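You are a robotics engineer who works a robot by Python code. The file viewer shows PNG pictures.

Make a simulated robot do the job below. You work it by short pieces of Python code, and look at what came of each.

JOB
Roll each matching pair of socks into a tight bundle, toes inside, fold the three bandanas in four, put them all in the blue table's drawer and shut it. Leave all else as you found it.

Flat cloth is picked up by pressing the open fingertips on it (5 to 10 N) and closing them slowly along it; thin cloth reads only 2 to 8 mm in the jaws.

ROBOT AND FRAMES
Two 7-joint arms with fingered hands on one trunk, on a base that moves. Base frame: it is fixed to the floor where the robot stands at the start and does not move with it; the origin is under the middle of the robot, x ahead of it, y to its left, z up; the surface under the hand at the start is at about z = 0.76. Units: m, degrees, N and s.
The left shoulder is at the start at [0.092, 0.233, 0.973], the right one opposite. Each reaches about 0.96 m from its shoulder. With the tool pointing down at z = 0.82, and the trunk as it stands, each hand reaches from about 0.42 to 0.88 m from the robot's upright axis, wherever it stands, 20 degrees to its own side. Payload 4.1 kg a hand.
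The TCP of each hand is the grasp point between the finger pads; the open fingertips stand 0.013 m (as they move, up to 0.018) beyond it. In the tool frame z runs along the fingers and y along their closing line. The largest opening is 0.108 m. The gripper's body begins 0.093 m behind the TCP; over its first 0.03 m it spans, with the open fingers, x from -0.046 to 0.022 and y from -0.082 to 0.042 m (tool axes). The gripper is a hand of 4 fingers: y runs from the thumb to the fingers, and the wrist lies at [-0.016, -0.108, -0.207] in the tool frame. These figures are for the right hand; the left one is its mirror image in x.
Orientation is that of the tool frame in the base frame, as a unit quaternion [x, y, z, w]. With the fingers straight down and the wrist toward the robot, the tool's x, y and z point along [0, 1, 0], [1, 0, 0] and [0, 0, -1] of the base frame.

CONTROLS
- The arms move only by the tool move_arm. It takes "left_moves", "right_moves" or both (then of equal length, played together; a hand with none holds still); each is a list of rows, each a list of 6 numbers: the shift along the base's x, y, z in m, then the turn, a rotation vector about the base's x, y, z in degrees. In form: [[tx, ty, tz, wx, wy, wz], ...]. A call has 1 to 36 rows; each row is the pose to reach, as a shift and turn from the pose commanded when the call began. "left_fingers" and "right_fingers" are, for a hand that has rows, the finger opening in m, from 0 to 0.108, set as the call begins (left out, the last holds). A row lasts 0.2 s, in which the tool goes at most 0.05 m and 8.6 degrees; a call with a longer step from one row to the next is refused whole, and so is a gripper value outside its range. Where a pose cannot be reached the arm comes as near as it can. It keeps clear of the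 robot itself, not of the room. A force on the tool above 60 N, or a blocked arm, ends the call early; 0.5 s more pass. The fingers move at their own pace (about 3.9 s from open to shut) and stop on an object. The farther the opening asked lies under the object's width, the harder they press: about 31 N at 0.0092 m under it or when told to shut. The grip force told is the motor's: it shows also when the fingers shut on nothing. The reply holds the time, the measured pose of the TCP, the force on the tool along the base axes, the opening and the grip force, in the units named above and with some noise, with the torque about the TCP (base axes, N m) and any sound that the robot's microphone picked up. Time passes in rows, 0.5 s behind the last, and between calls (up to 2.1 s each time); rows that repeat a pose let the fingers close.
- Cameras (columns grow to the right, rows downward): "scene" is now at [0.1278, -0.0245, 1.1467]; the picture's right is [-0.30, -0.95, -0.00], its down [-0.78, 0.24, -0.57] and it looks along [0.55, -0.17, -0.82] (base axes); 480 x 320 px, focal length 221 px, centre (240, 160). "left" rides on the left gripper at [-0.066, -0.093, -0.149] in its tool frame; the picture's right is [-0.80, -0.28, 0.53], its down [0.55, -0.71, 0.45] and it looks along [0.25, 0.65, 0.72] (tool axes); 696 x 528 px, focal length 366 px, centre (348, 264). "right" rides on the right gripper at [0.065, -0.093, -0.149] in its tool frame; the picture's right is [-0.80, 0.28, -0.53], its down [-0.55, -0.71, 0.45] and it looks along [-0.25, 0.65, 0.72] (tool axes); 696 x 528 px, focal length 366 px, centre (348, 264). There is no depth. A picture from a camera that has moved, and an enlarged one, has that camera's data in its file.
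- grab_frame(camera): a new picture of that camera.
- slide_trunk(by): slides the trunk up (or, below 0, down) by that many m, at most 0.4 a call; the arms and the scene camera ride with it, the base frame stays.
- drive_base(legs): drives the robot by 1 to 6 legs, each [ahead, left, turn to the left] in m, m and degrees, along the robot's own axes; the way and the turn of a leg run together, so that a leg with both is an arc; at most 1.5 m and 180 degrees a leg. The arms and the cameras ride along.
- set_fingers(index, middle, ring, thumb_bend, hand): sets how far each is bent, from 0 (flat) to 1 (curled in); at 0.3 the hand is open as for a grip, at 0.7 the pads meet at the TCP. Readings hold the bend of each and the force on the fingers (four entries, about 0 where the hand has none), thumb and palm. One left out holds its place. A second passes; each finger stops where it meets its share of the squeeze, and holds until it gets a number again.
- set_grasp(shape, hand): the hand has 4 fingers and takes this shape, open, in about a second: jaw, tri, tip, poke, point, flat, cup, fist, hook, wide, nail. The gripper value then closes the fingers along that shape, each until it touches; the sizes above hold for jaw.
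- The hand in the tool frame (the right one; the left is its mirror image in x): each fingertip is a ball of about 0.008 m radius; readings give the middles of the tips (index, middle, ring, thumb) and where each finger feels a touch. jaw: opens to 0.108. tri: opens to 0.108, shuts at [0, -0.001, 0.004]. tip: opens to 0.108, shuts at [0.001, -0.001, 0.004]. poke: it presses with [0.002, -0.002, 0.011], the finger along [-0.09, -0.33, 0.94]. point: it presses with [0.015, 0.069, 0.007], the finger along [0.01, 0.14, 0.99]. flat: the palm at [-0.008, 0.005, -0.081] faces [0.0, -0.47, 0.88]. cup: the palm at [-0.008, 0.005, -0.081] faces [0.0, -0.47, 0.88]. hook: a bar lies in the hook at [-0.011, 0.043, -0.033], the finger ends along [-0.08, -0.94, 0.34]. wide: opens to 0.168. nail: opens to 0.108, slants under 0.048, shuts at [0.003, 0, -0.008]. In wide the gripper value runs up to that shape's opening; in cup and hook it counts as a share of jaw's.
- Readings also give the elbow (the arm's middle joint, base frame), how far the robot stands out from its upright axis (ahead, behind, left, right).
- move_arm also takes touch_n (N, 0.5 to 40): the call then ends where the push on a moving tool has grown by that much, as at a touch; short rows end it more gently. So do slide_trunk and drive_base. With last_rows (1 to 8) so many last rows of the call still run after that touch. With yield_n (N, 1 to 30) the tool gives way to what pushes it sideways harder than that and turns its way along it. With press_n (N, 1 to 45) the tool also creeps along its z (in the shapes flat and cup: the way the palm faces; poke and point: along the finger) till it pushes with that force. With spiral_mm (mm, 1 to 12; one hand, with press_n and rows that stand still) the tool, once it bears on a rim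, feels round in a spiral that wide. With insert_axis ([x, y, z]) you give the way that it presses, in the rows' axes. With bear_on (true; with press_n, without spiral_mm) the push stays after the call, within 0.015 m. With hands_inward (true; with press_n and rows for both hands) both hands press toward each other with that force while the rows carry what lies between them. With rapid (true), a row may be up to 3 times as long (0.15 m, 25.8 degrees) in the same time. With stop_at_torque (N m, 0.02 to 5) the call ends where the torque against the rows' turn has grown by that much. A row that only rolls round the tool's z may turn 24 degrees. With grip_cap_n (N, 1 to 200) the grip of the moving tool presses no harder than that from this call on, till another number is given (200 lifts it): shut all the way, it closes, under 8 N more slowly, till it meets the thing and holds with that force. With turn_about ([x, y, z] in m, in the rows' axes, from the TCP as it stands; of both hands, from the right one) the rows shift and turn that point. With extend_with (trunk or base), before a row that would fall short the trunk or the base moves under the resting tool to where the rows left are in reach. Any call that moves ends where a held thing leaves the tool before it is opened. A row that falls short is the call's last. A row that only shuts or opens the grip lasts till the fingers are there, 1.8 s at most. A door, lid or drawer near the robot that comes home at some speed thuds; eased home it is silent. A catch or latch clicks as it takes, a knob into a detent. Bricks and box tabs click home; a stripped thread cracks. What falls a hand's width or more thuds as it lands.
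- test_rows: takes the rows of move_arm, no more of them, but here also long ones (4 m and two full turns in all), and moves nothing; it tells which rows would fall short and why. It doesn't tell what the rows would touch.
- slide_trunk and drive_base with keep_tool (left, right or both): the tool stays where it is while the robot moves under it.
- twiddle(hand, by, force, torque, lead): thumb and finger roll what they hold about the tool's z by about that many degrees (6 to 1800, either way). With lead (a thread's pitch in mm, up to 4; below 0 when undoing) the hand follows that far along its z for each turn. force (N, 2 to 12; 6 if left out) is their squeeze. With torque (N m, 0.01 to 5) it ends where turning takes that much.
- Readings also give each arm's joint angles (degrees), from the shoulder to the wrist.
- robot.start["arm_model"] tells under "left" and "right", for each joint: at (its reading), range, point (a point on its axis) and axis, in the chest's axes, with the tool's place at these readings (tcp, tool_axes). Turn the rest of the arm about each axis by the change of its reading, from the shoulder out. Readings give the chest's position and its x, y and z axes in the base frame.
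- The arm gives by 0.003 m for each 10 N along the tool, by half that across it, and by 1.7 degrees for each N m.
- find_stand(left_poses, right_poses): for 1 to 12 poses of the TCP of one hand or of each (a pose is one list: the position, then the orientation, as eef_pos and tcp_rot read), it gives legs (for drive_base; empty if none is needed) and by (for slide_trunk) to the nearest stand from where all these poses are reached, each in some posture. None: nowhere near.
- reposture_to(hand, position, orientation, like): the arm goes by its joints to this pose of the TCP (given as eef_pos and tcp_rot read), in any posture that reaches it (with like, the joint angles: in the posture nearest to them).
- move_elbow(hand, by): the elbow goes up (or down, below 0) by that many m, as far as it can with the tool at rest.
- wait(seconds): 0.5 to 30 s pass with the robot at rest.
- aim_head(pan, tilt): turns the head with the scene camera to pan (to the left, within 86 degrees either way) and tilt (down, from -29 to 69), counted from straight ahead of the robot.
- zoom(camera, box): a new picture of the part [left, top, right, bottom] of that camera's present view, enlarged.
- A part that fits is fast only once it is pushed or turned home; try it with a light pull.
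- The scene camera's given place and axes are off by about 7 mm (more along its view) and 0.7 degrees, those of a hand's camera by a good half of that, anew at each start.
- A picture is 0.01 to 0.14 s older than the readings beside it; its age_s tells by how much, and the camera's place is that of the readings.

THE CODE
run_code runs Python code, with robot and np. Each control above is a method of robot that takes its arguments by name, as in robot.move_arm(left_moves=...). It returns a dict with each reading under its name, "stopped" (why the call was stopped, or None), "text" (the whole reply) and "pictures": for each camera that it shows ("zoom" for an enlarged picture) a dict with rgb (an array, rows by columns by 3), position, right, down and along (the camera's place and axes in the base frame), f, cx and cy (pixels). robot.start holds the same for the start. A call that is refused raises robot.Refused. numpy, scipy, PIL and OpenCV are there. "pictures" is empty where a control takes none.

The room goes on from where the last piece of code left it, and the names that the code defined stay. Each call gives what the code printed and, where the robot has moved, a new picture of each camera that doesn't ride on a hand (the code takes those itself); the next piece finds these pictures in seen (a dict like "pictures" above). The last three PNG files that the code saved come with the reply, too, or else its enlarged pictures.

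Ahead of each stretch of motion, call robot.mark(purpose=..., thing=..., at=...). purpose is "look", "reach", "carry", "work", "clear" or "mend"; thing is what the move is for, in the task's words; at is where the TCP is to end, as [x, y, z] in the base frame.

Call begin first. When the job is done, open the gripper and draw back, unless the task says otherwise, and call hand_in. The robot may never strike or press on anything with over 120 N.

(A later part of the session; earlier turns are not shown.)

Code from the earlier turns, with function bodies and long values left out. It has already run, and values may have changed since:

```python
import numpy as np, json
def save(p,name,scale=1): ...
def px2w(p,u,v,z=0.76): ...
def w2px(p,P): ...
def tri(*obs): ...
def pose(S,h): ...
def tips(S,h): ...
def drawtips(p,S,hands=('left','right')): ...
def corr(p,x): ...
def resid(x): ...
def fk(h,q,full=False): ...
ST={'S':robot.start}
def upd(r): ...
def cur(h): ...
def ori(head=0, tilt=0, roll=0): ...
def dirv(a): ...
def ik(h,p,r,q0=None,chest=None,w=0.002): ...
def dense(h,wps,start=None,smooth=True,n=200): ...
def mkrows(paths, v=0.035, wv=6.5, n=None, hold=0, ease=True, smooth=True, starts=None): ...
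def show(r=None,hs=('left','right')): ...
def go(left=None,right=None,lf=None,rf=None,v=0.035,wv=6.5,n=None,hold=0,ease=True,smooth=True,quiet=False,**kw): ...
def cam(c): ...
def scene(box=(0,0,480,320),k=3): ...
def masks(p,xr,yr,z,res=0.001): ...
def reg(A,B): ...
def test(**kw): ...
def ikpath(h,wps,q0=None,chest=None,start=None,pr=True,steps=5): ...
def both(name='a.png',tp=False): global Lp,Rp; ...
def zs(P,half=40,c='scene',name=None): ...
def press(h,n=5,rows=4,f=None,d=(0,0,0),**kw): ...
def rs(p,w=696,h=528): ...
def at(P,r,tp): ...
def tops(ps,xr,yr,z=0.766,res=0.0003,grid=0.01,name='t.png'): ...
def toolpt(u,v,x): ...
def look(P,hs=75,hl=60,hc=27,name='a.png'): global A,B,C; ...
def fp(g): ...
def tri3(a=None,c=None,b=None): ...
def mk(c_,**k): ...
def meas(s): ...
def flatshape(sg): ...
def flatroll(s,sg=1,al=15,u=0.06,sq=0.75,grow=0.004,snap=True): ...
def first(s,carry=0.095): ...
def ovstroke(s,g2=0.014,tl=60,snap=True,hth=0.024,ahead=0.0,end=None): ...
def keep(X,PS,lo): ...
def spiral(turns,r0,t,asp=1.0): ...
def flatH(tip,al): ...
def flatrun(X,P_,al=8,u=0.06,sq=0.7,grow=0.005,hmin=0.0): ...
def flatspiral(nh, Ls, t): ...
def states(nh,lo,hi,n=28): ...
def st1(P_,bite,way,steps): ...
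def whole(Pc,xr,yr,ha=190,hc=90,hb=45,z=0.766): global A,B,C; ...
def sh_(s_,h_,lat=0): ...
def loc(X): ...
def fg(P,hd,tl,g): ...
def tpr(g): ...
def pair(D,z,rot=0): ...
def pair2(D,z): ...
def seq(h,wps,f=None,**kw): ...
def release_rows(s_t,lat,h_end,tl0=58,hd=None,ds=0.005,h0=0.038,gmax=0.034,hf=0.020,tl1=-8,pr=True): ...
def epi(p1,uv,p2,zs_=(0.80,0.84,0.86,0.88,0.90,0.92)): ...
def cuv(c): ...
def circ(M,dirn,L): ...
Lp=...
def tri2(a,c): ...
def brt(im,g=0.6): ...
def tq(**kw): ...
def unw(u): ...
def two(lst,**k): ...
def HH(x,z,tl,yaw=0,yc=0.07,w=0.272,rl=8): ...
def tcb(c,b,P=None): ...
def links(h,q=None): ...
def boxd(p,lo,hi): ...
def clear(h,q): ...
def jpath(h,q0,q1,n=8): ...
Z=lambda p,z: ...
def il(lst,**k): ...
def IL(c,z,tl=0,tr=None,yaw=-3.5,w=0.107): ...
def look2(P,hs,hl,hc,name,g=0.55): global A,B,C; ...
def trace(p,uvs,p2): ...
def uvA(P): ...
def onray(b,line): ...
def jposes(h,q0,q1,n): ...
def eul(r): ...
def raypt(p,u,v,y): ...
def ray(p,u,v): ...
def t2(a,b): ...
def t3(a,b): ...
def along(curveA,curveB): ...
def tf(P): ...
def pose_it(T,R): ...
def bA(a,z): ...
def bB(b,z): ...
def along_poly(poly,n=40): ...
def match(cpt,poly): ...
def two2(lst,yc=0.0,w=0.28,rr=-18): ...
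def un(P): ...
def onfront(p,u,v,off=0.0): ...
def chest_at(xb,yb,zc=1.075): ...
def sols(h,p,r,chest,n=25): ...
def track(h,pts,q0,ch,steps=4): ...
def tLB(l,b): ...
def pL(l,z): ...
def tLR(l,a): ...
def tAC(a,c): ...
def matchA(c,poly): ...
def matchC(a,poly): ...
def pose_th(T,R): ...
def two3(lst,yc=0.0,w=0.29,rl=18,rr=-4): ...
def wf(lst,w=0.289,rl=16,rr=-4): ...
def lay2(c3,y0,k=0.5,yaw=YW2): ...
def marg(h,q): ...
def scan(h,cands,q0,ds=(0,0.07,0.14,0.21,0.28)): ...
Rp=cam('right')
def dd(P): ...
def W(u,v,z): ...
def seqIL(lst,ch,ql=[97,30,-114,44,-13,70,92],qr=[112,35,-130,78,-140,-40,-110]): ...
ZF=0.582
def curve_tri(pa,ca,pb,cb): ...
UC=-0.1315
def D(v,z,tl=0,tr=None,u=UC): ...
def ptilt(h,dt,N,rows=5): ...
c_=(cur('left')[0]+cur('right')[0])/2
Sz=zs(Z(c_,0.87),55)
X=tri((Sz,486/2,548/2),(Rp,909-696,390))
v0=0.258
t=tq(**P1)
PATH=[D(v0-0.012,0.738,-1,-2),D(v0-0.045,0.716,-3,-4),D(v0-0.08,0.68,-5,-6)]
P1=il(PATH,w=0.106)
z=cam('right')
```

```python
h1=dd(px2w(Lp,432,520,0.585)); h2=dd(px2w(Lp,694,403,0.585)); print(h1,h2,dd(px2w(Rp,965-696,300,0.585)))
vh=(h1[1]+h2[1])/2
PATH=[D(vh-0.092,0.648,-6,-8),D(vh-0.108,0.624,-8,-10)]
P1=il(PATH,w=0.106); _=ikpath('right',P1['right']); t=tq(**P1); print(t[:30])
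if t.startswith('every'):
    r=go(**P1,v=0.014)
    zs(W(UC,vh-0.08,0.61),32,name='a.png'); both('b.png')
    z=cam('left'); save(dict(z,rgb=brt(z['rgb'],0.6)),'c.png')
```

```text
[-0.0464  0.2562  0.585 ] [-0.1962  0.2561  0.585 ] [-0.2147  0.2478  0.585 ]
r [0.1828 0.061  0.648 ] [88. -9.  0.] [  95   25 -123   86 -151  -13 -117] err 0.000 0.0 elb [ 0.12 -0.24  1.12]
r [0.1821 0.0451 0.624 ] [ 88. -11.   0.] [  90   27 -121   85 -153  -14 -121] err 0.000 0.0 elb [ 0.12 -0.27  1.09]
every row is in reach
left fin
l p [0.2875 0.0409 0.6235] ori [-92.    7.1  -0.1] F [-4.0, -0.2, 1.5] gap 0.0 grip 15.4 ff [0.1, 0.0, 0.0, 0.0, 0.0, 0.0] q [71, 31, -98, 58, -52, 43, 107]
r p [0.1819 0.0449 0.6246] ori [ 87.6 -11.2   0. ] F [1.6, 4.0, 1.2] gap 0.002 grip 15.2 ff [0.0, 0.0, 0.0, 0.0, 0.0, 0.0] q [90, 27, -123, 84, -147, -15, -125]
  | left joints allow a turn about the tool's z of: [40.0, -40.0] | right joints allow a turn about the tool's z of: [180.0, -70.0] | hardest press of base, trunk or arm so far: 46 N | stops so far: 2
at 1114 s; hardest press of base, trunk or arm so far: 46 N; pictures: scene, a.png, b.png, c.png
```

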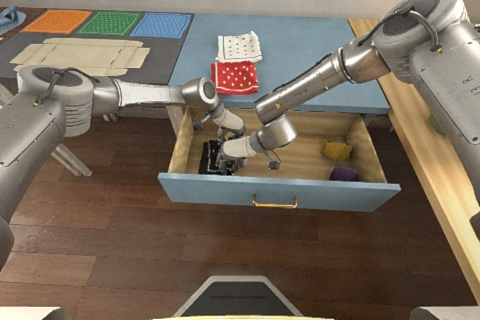

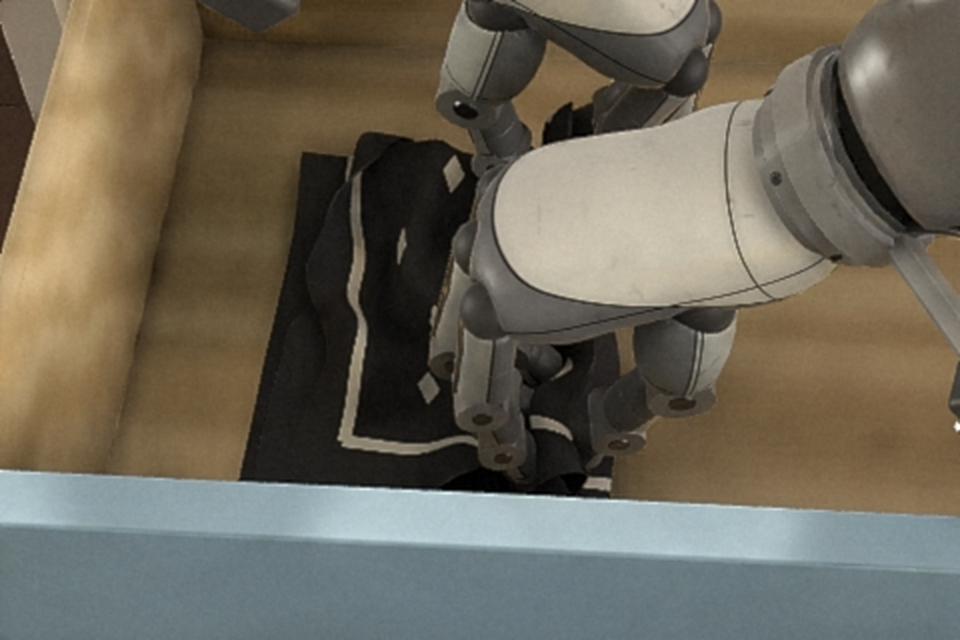

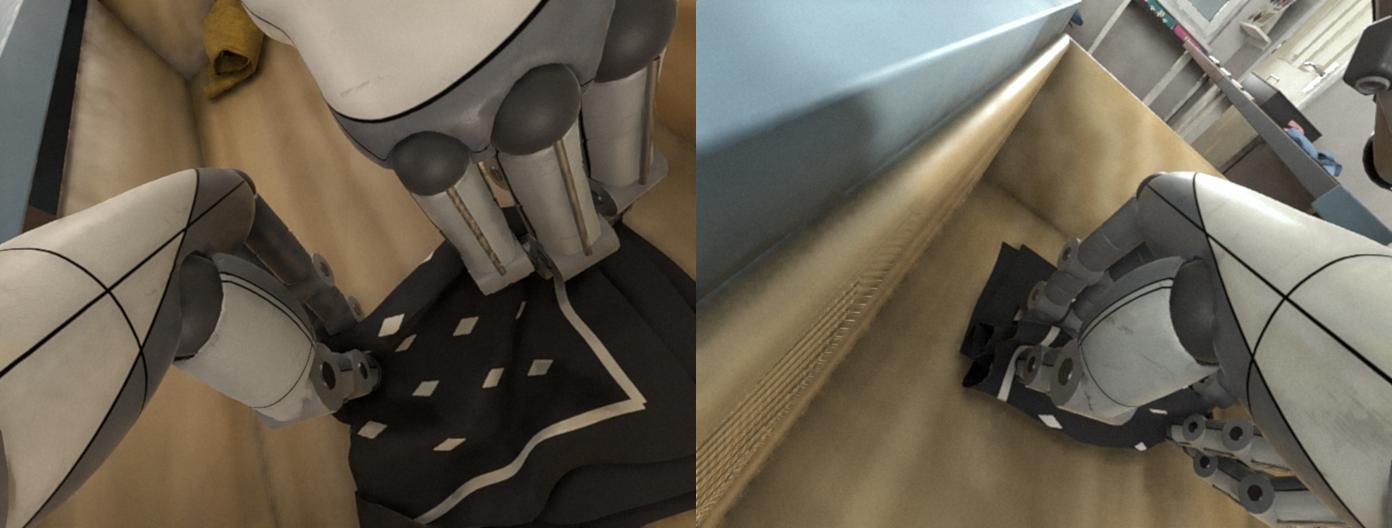

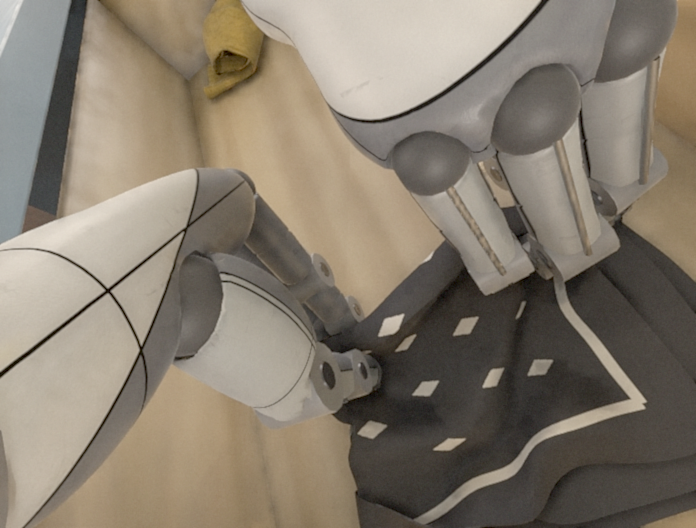

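```python
r=go(**il([D(vh-0.097,0.619,-8,-10)],w=0.106),n=3)
robot.mark(purpose="clear",thing="black bandana",at=list(W(UC-0.053,vh-0.12,0.70)))
r=go(**il([D(vh-0.103,0.621,-8,-10)],w=0.106),lf=0.045,rf=0.045,n=8,ease=False)
zs(W(UC,vh-0.08,0.61),32,name='a.png'); both('b.png')
```

```text
l p [0.2886 0.0505 0.6198] ori [-92.5   7.1  -0.2] F [-4.7, -1.1, 1.9] gap 0.0 grip 15.4 ff [0.1, 0.1, 0.0, 0.1, 0.0, 0.1] q [71, 31, -98, 57, -51, 44, 105]
r p [0.1831 0.0559 0.6197] ori [ 87.6 -11.3  -0.1] F [1.8, 1.5, 2.0] gap 0.002 grip 14.9 ff [0.1, 0.0, 0.0, 0.0, 0.0, 0.0] q [90, 25, -123, 83, -147, -15, -125]
  | left joints allow a turn about the tool's z of: [40.0, -40.0] | right joints allow a turn about the tool's z of: [180.0, -70.0] | hardest press of base, trunk or arm so far: 46 N | stops so far: 2
l p [0.2891 0.0455 0.6212] ori [-92.8   6.8   0.1] F [-0.7, 1.0, 1.1] gap 0.0454 grip 0.1 ff [0.1, 0.1, 0.1, 0.1, 0.1, 0.0] q [71, 31, -98, 57, -51, 44, 105]
r p [0.1817 0.0502 0.6195] ori [ 87.5 -10.6   0.1] F [0.4, 3.8, -0.6] gap 0.0454 grip 0.2 ff [0.0, 0.0, 0.0, 0.0, 0.0, 0.0] q [90, 25, -123, 83, -147, -14, -124]
  | left joints allow a turn about the tool's z of: [40.0, -40.0] | right joints allow a turn about the tool's z of: [180.0, -70.0] | hardest press of base, trunk or arm so far: 46 N | stops so far: 2
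at 1118 s; hardest press of base, trunk or arm so far: 46 N; pictures: scene, a.png, b.png
```

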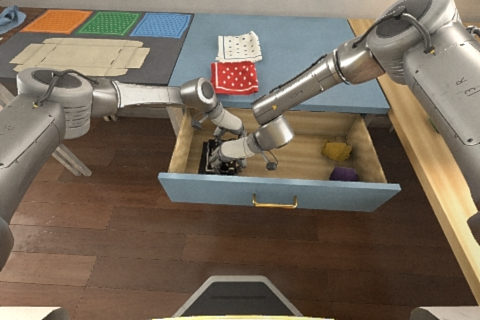

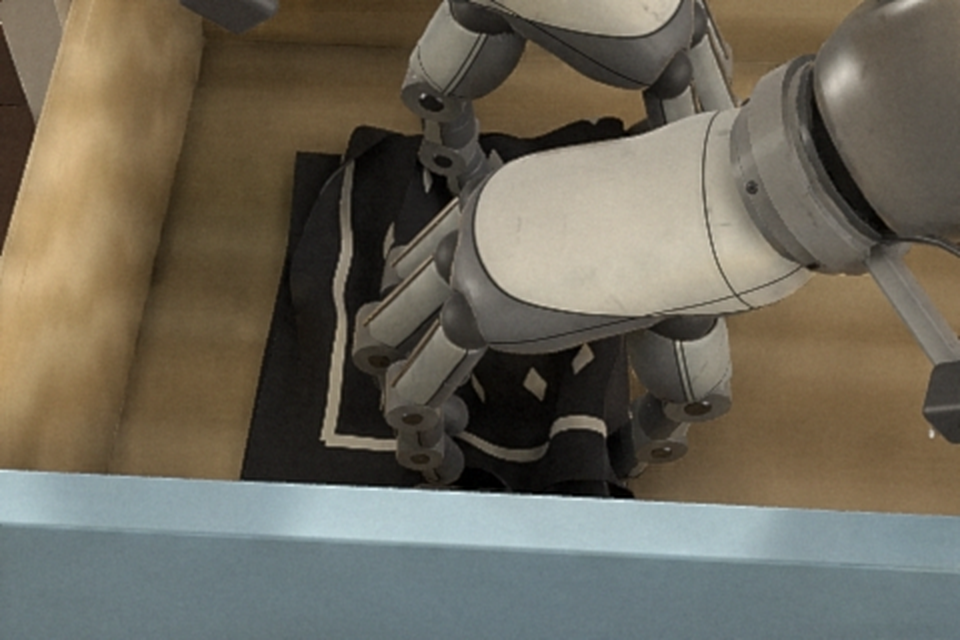

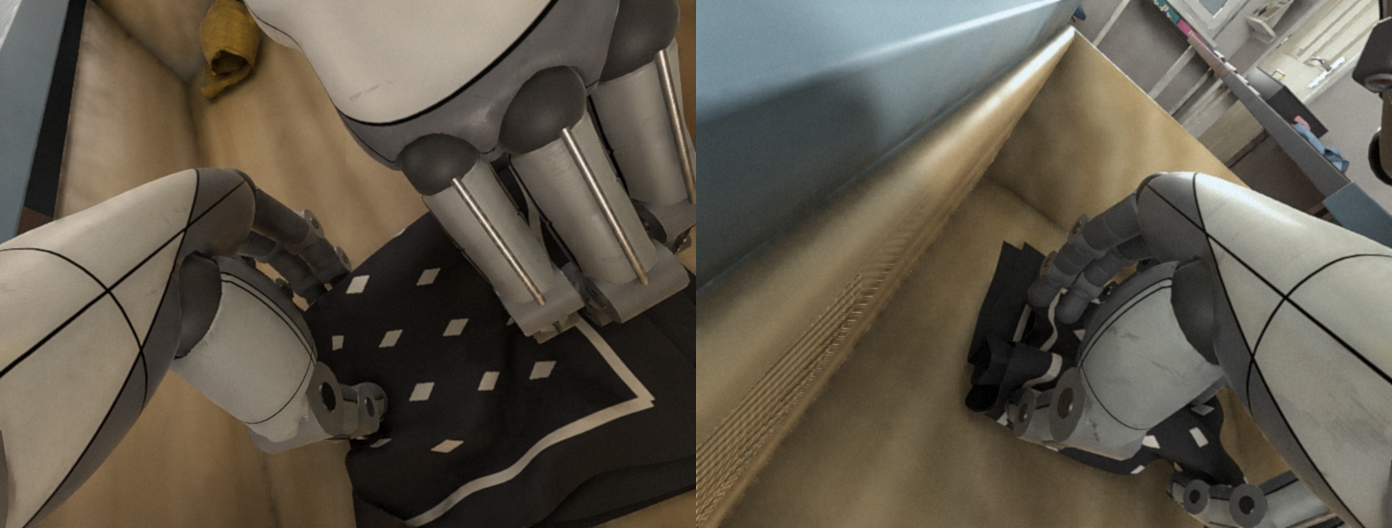

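```python
P1=il([D(vh-0.13,0.627,-8,-10),D(vh-0.15,0.65,-6,-8),D(vh-0.17,0.72,-3,-4)],w=0.106); print(tq(**P1)[:30])
r=go(**P1,v=0.02)
zs(W(UC,vh-0.08,0.61),32,name='a.png'); both('b.png')
tops([Lp,Rp],(0.10,0.36),(-0.06,0.20),z=0.595,res=0.0004,grid=0.02,name='c.png')
```

```text
every row is in reach
left fin
l p [ 0.2855 -0.0215  0.7195] ori [-92.7   2.2   0.3] F [-1.5, 1.3, -0.8] gap 0.0454 grip 0.1 ff [0.0, 0.0, 0.1, 0.0, 0.0, 0.0] q [79, 32, -95, 65, -50, 44, 114]
r p [ 0.1791 -0.0171  0.7209] ori [87.3 -5.  -0.2] F [-0.1, 1.8, -0.2] gap 0.0454 grip 0.1 ff [0.1, 0.0, 0.1, 0.0, 0.1, 0.0] q [107, 33, -132, 98, -146, -16, -119]
  | left joints allow a turn about the tool's z of: [60.0, -50.0] | right joints allow a turn about the tool's z of: [170.0, -70.0] | hardest press of base, trunk or arm so far: 46 N | stops so far: 2
at 1121 s; hardest press of base, trunk or arm so far: 46 N; pictures: scene, a.png, b.png, c.png
```

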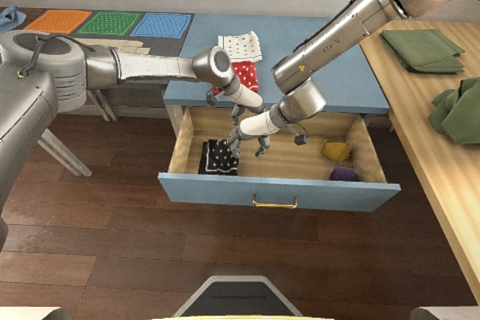

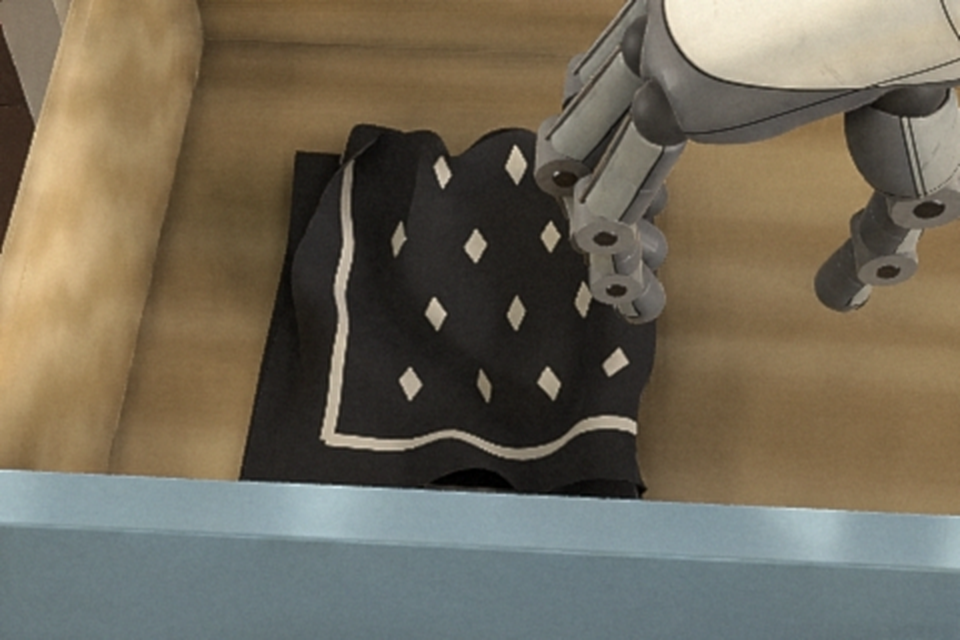

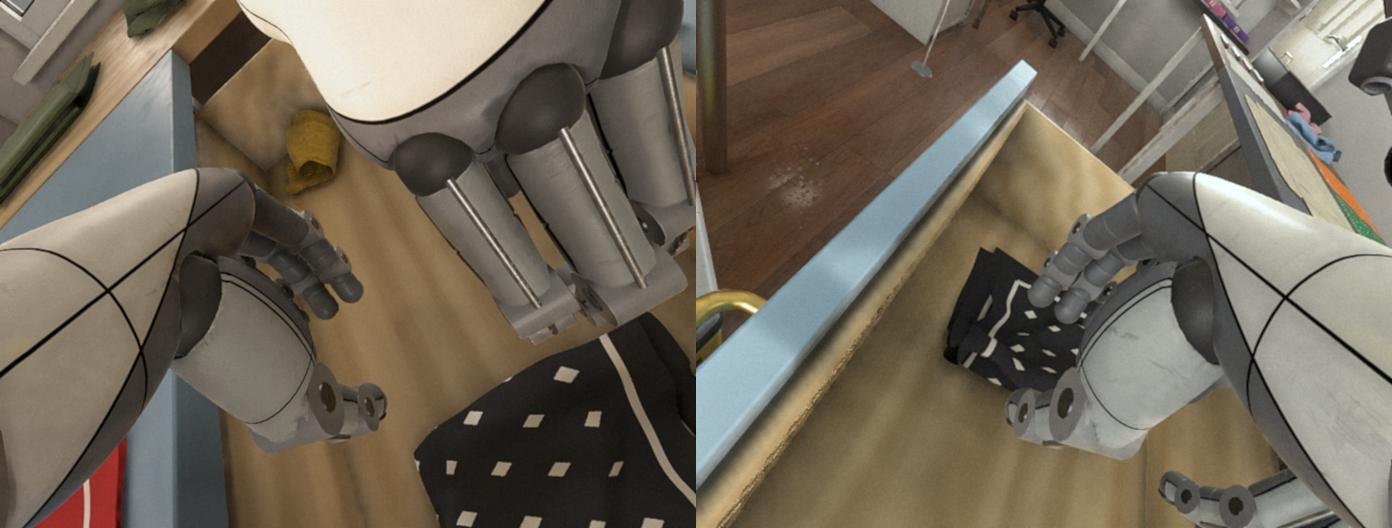

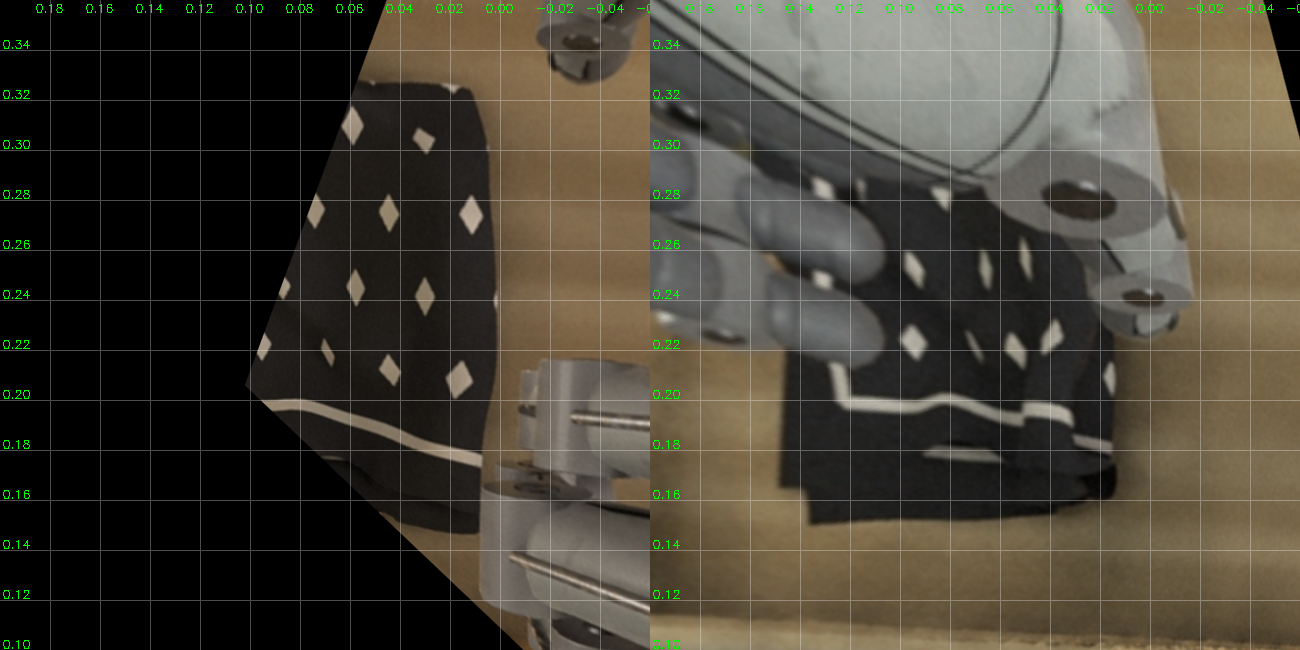

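```python
z=zs((0.18,0.07,0.60),75,c='right'); Zr=z; save(dict(z,rgb=brt(z['rgb'],0.5)),'a.png')
z=zs((0.24,0.03,0.60),130,c='left'); Zl=z; save(dict(z,rgb=brt(z['rgb'],0.55)),'b.png')
z=zs((0.24,0.075,0.60),24); Zs=z; save(dict(z,rgb=brt(z['rgb'],0.55)),'c.png',2)
```

```text
at 1121 s; hardest press of base, trunk or arm so far: 46 N; pictures: a.png, b.png, c.png
```

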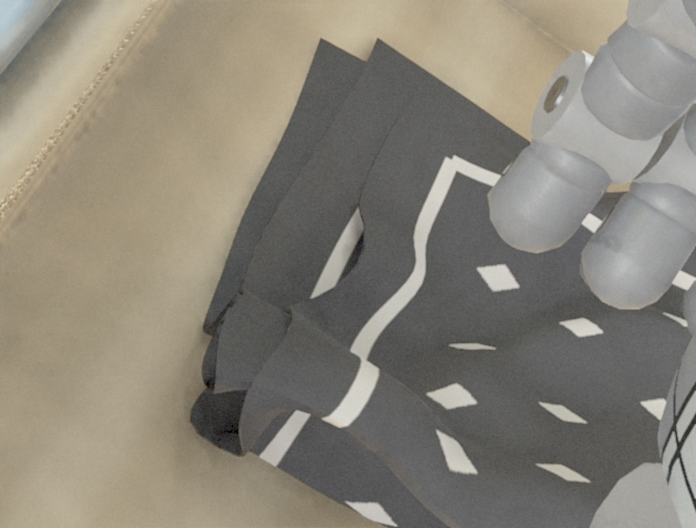

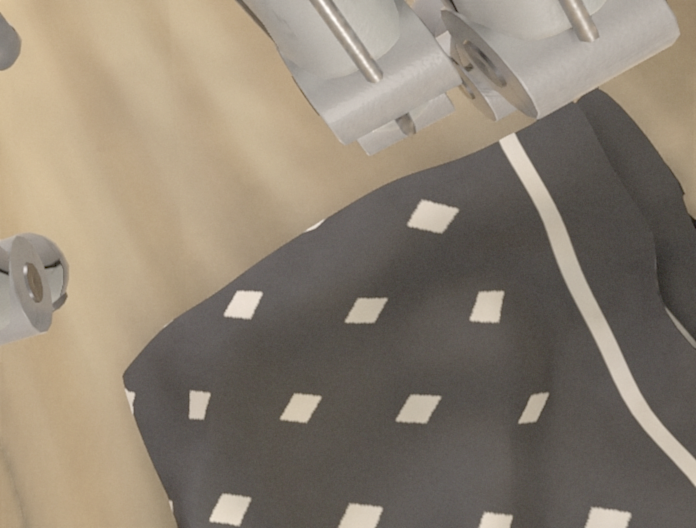

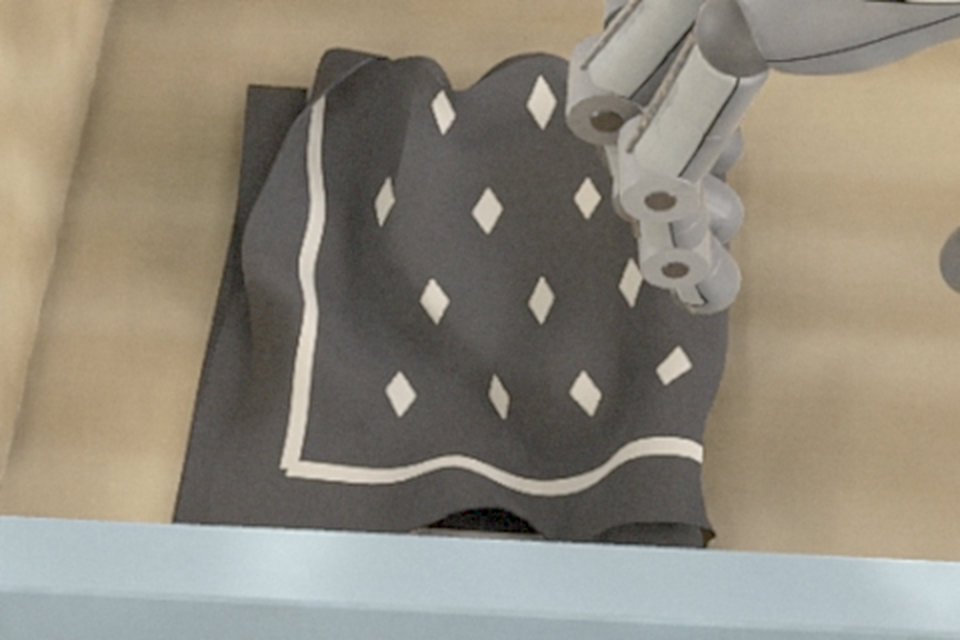

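```python
for n,o in (('d1',[(Zl,433,217),(Zs,673/2,367/2),(Zr,457,452)]),('d2',[(Zl,488,307),(Zs,586/2,393/2),(Zr,452,396)]),('d3',[(Zl,535,408),(Zs,499/2,395/2),(Zr,472,346)]),('d4',[(Zl,366,310),(Zs,631/2,281/2),(Zr,563,473)]),('d5',[(Zl,418,408),(Zs,541/2,300/2),(Zr,563,412)]),('d6',[(Zs,400/2,393/2),(Zr,497,278)]),('d7',[(Zs,434/2,301/2),(Zr,581,327)]),('d8',[(Zl,301,407),(Zs,587/2,197/2)]),('d9',[(Zl,230,509),(Zs,541/2,101/2)]),('stripe corner',[(Zs,291/2,468/2),(Zr,452,162)]),('stripe top',[(Zl,515,150),(Zs,690/2,450/2),(Zr,350,408)])):
    X=tri(*o); print(n,dd(X[0]),X[1])
```

```text
d1 [-0.1555  0.1262  0.6249] [0.0005, 0.0015, 0.0018]
d2 [-0.1539  0.1495  0.6077] [0.0003, 0.0013, 0.0015]
d3 [-0.1484  0.1738  0.596 ] [0.0004, 0.0011, 0.0015]
d4 [-0.1259  0.139   0.6204] [0.0005, 0.0011, 0.0015]
d5 [-0.1228  0.164   0.6057] [0.0004, 0.0015, 0.0018]
d6 [-0.1455  0.2017  0.5905] [0.0014, 0.0014]
d7 [-0.1216  0.1942  0.6013] [0.0016, 0.0016]
d8 [-0.0959  0.1533  0.6154] [0.0002, 0.0002]
d9 [-0.0647  0.1683  0.6178] [0.0004, 0.0004]
stripe corner [-0.1713  0.2281  0.5914] [0.0018, 0.0018]
stripe top [-0.1828  0.1207  0.6275] [0.001, 0.0015, 0.0016]
at 1121 s; hardest press of base, trunk or arm so far: 46 N; pictures: none, as the robot has not moved
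```

```python
robot.mark(purpose="work",thing="black bandana",at=list(W(UC-0.053,0.105,0.603)))
P1=il([D(0.125,0.685,-2,-2),D(0.14,0.645,-1,-1)],w=0.106); print(tq(**P1)[:30])
r=go(**P1,lf=0.012,rf=0.012,n=7,quiet=True)
P1=il([D(0.132,0.625,-1,-1),D(0.119,0.608,-1,-1),D(0.108,0.602,-1,-1)],w=0.106); print(tq(**P1)[:30])
r=go(**P1,v=0.009,hold=1)
z=zs((0.18,0.03,0.60),110,c='right'); save(dict(z,rgb=brt(z['rgb'],0.5)),'a.png')
z=zs((0.24,0.075,0.60),28); save(dict(z,rgb=brt(z['rgb'],0.55)),'b.png',2); both('c.png')
```

```text
every row is in reach
left fin
every row is in reach
left fin
l p [0.2854 0.0003 0.6032] ori [-92.4  -0.5   0.2] F [-1.1, 2.0, 3.8] gap 0.0139 grip 0.1 ff [0.0, 0.1, 0.0, 0.0, 0.0, 0.0] q [66, 26, -93, 53, -48, 42, 99]
r p [0.1811 0.0048 0.6044] ori [87.2 -2.1  0. ] F [-0.4, 4.1, 4.6] gap 0.0123 grip 0.1 ff [0.1, 0.1, 0.0, 0.0, 0.1, 0.1] q [94, 23, -131, 85, -148, -13, -120]
  | left joints allow a turn about the tool's z of: [40.0, -50.0] | right joints allow a turn about the tool's z of: [180.0, -60.0] | hardest press of base, trunk or arm so far: 46 N | stops so far: 2
at 1125 s; hardest press of base, trunk or arm so far: 46 N; pictures: scene, a.png, b.png, c.png
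```

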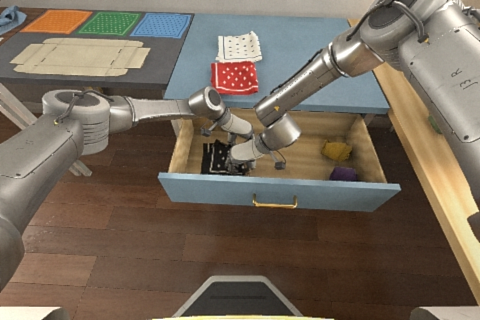

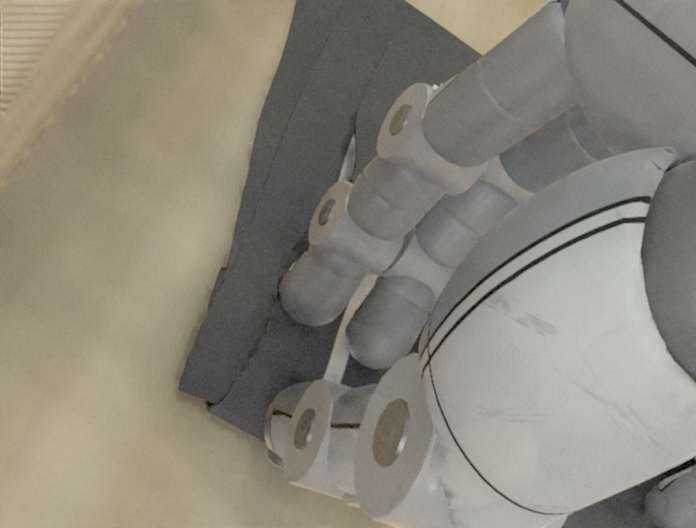

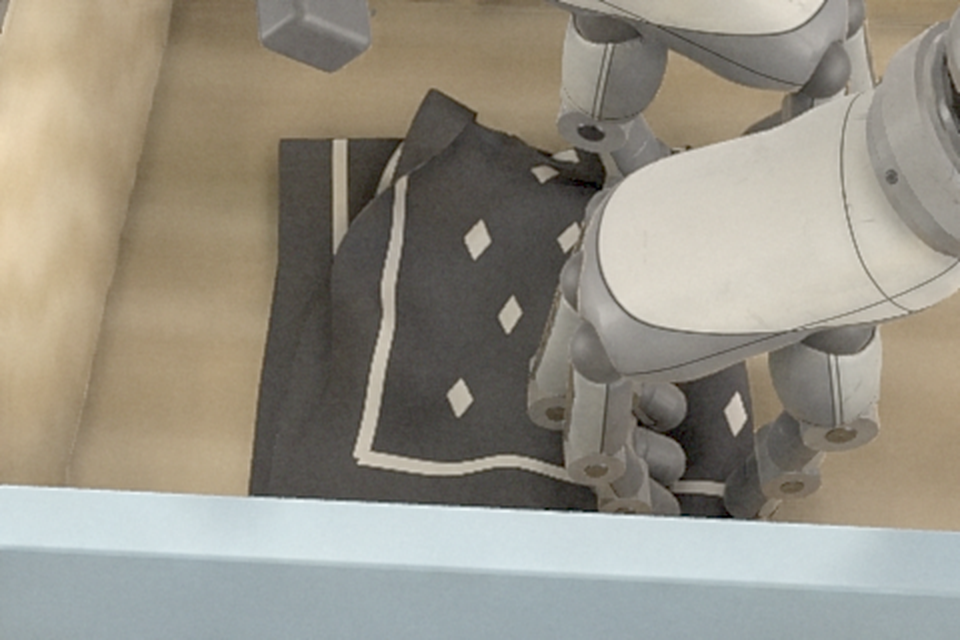

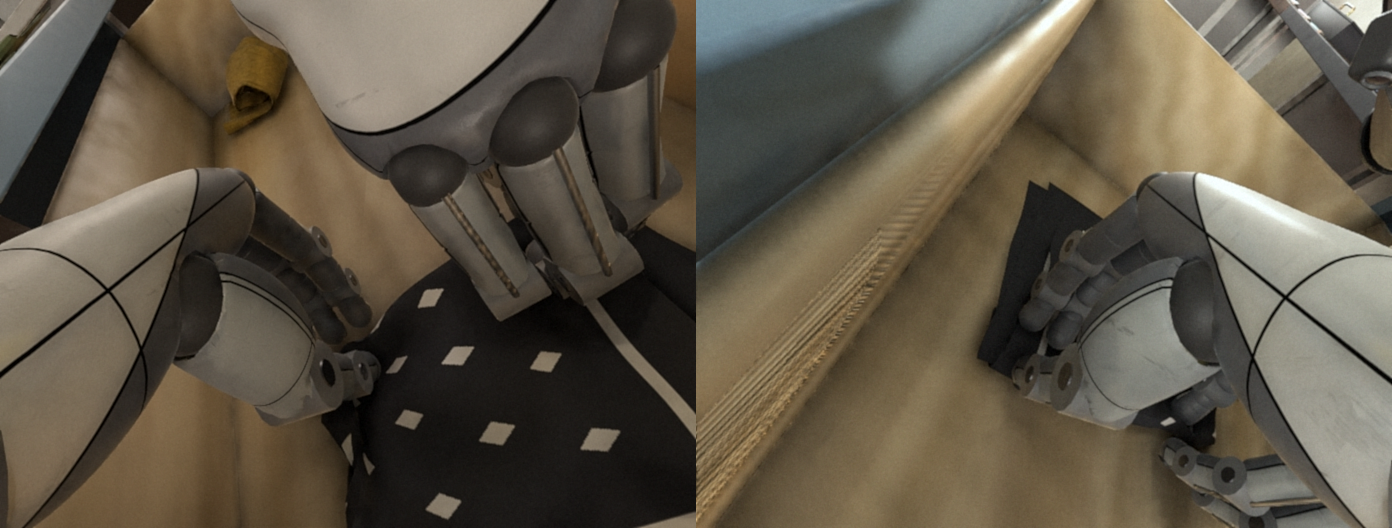

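```python
robot.mark(purpose="clear",thing="black bandana",at=list(W(UC-0.053,0.09,0.74)))
P1=il([D(0.108,0.63,-1,-1),D(0.095,0.73,-1,-1)],w=0.106); print(tq(**P1)[:30])
r=go(**P1,v=0.025,quiet=True)
z=zs((0.18,0.07,0.60),75,c='right'); Zr=z; save(dict(z,rgb=brt(z['rgb'],0.5)),'a.png')
z=zs((0.24,0.05,0.60),130,c='left'); Zl=z; save(dict(z,rgb=brt(z['rgb'],0.55)),'b.png')
z=zs((0.24,0.075,0.60),24); Zs=z; save(dict(z,rgb=brt(z['rgb'],0.55)),'c.png',2)
```

```text
every row is in reach
left fin
at 1126 s; hardest press of base, trunk or arm so far: 46 N; pictures: scene, a.png, b.png, c.png
```

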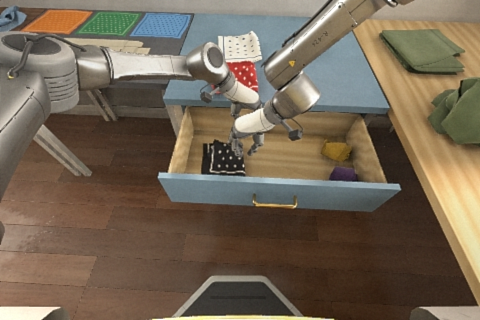

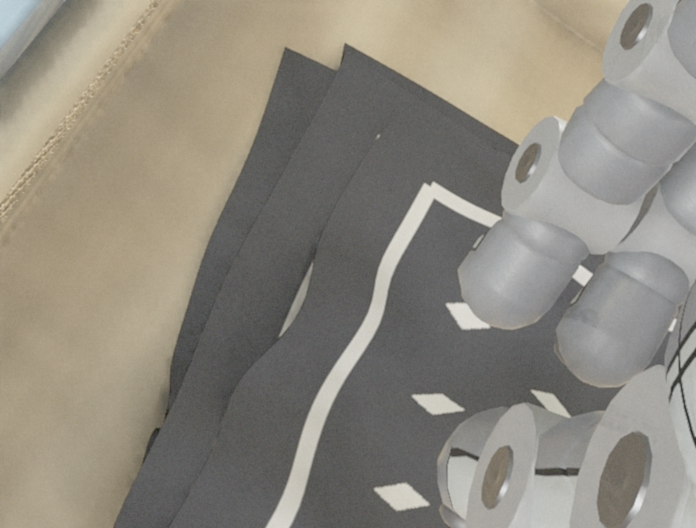

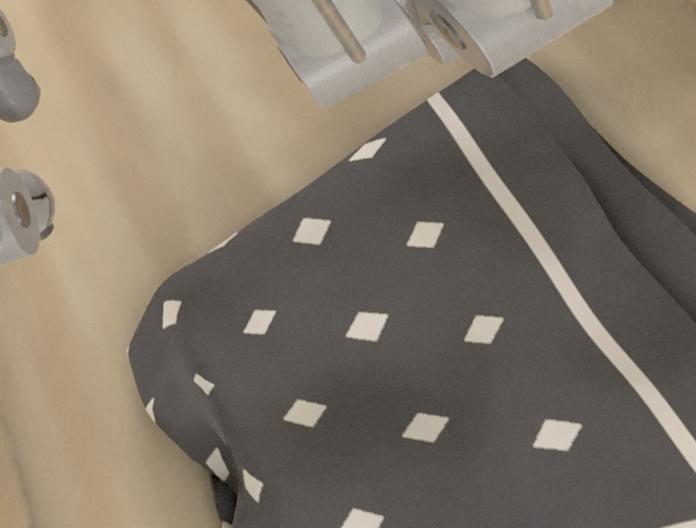

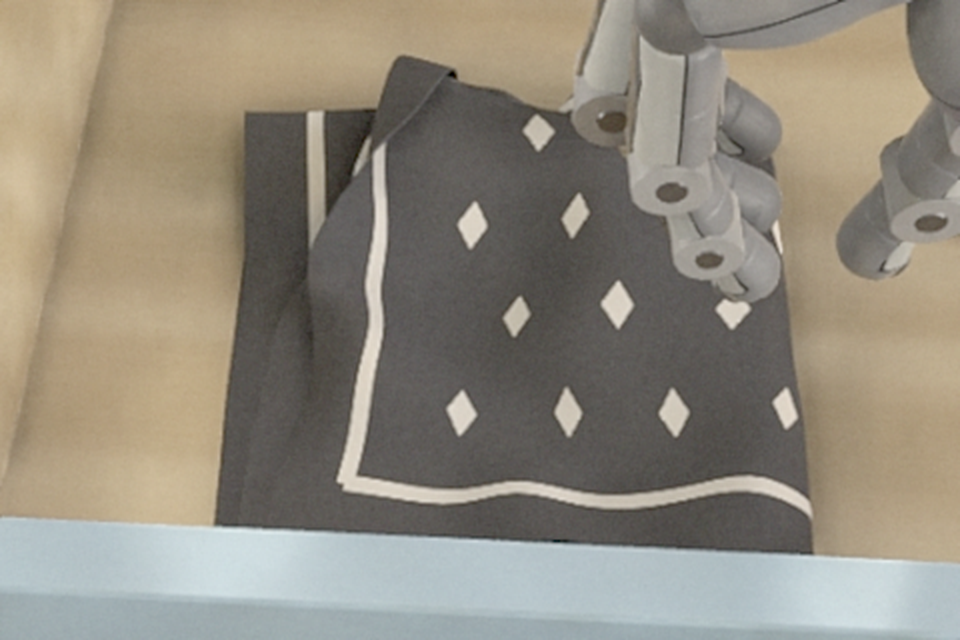

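```python
robot.mark(purpose="reach",thing="black bandana",at=list(W(-0.07,0.17,0.62)))
LW=[(W(-0.075,0.175,0.685),ori(-92.5,0,0))]; RW=[(W(-0.20,0.06,0.80),ori(87.5,-2,0))]
print(tq(left=LW,right=RW)[:30])
r=go(left=LW,right=RW,v=0.025,quiet=True)
C=W(-0.05,0.20,0.61)
z=zs(C,75,c='right'); Zr=z; save(dict(z,rgb=brt(z['rgb'],0.5)),'a.png')
z=cam('left'); Zl=z; save(dict(z,rgb=brt(z['rgb'],0.55)),'b.png')
z=zs(C,20); Zs=z; save(dict(z,rgb=brt(z['rgb'],0.55)),'c.png',2)
```

```text
every row is in reach
left fin
at 1128 s; hardest press of base, trunk or arm so far: 46 N; pictures: scene, a.png, b.png, c.png
```

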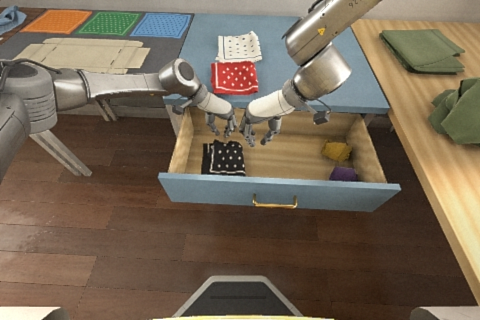

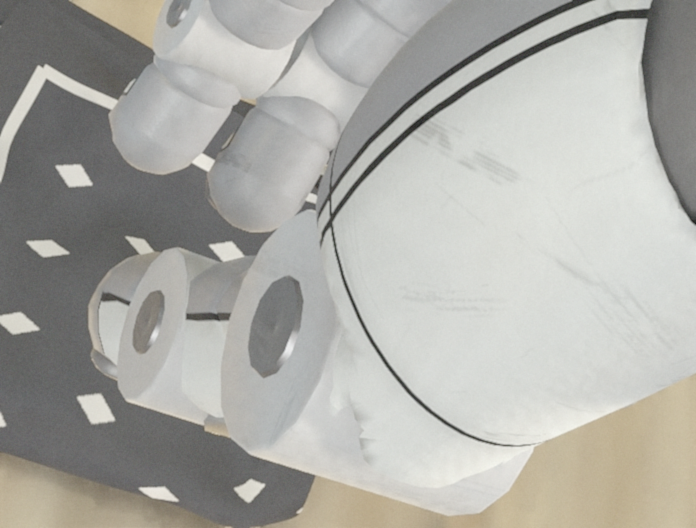

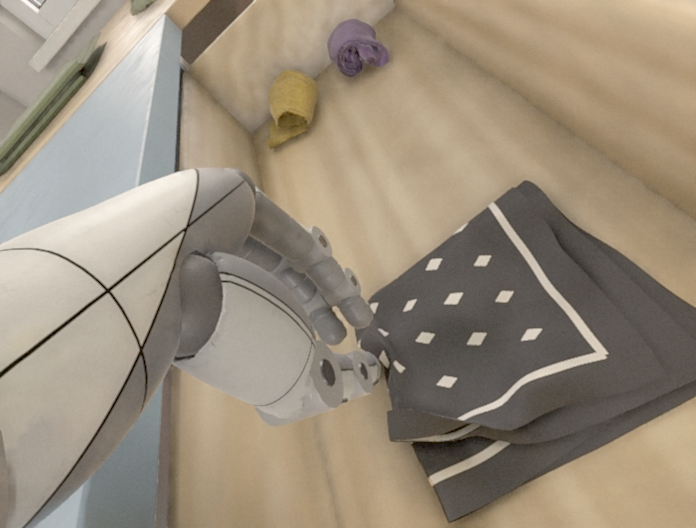

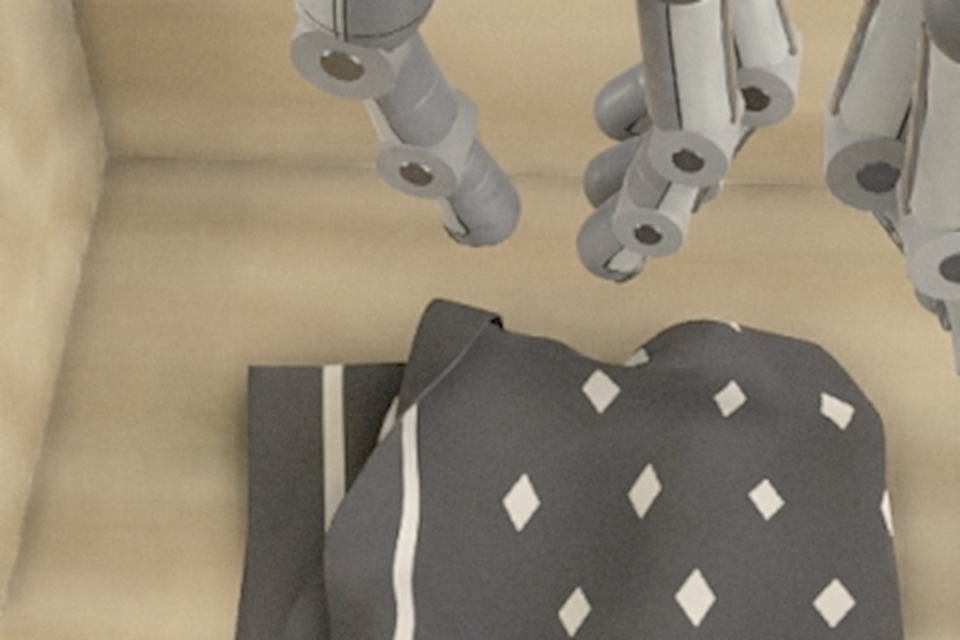

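```python
for n,o in (('tip',[(Zl,387,410),(Zs,497/2,318/2)]),('crest',[(Zl,389,441),(Zs,437/2,302/2)]),('bottom corner',[(Zl,448,521),(Zs,249/2,367/2)]),('stripe entry',[(Zl,462,419),(Zs,410/2,407/2)]),('d back',[(Zl,447,381),(Zs,521/2,502/2)]),('d back2',[(Zl,399,367),(Zs,600/2,390/2)]),('d3',[(Zl,425,338),(Zs,646/2,492/2)]),('d4',[(Zl,383,332),(Zs,730/2,399/2)]),('stripe corner',[(Zl,603,354),(Zr,45,72)])):
    X=tri(*o); print(n,dd(X[0]),X[1])
print(dd(px2w(Zl,528,181,0.592)),dd(px2w(Zl,368,300,0.60)))
print([dd(t) for t in tips(ST['S'],'left')])
```

```text
tip [-0.0569  0.1937  0.6214] [0.0012, 0.0012]
crest [-0.05    0.2088  0.6178] [0.0012, 0.0012]
bottom corner [-0.0601  0.2538  0.602 ] [0.0013, 0.0013]
stripe entry [-0.0933  0.2135  0.6264] [0.0044, 0.0044]
d back [-0.0919  0.1864  0.5957] [0.0006, 0.0006]
d back2 [-0.0708  0.1692  0.6123] [0.0002, 0.0002]
d3 [-0.0932  0.1567  0.6035] [0.0004, 0.0004]
d4 [-0.0687  0.1388  0.6087] [0.0003, 0.0003]
stripe corner [-0.1743  0.212   0.5943] [0.0006, 0.0006]
[-0.2138  0.0843  0.592 ] [-0.0643  0.1018  0.6   ]
[array([-0.0834,  0.163 ,  0.6803]), array([-0.0652,  0.1621,  0.6805]), array([-0.0474,  0.161 ,  0.6843]), array([-0.0754,  0.1909,  0.6823])]
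at 1128 s; hardest press of base, trunk or arm so far: 46 N; pictures: none, as the robot has not moved
```

```python
RT=ori(-92.5,20,0)
def fpos(fv,fz,u=-0.077): return W(u,fv+0.021,fz+0.012)
LW=[(fpos(0.174,0.645),RT),(fpos(0.175,0.608),RT)]
print(tq(left=LW+[(fpos(0.232,0.606),RT)])[:30])
r=go(left=LW,lf=0.032,v=0.018)
z=zs(C,20); save(dict(z,rgb=brt(z['rgb'],0.55)),'a.png',2)
robot.mark(purpose="work",thing="black bandana",at=list(fpos(0.232,0.606)))
r=go(left=[(fpos(0.20,0.607),RT),(fpos(0.231,0.605),RT)],v=0.009)
z=zs(C,20); save(dict(z,rgb=brt(z['rgb'],0.55)),'b.png',2)
z=cam('left'); save(dict(z,rgb=brt(z['rgb'],0.55)),'c.png')
```

```text
every row is in reach
left fin
l p [0.2917 0.0877 0.6193] ori [-92.5  20.   -0.2] F [-0.1, -0.1, 2.4] gap 0.0325 grip 0.0 ff [0.0, 0.1, 0.1, 0.0, 0.0, 0.0] q [77, 30, -106, 57, -58, 47, 115]
  | left joints allow a turn about the tool's z of: [40.0, -30.0] | hardest press of base, trunk or arm so far: 46 N | stops so far: 2
l p [0.2944 0.1442 0.6172] ori [-93.1  19.9  -0.2] F [-1.1, -0.6, 0.9] gap 0.0337 grip 0.0 ff [0.1, 0.0, 0.1, 0.0, 0.1, 0.0] q [75, 36, -105, 59, -58, 47, 110]
  | left joints allow a turn about the tool's z of: [50.0, -30.0] | hardest press of base, trunk or arm so far: 46 N | stops so far: 2
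at 1132 s; hardest press of base, trunk or arm so far: 46 N; pictures: scene, a.png, b.png, c.png
```

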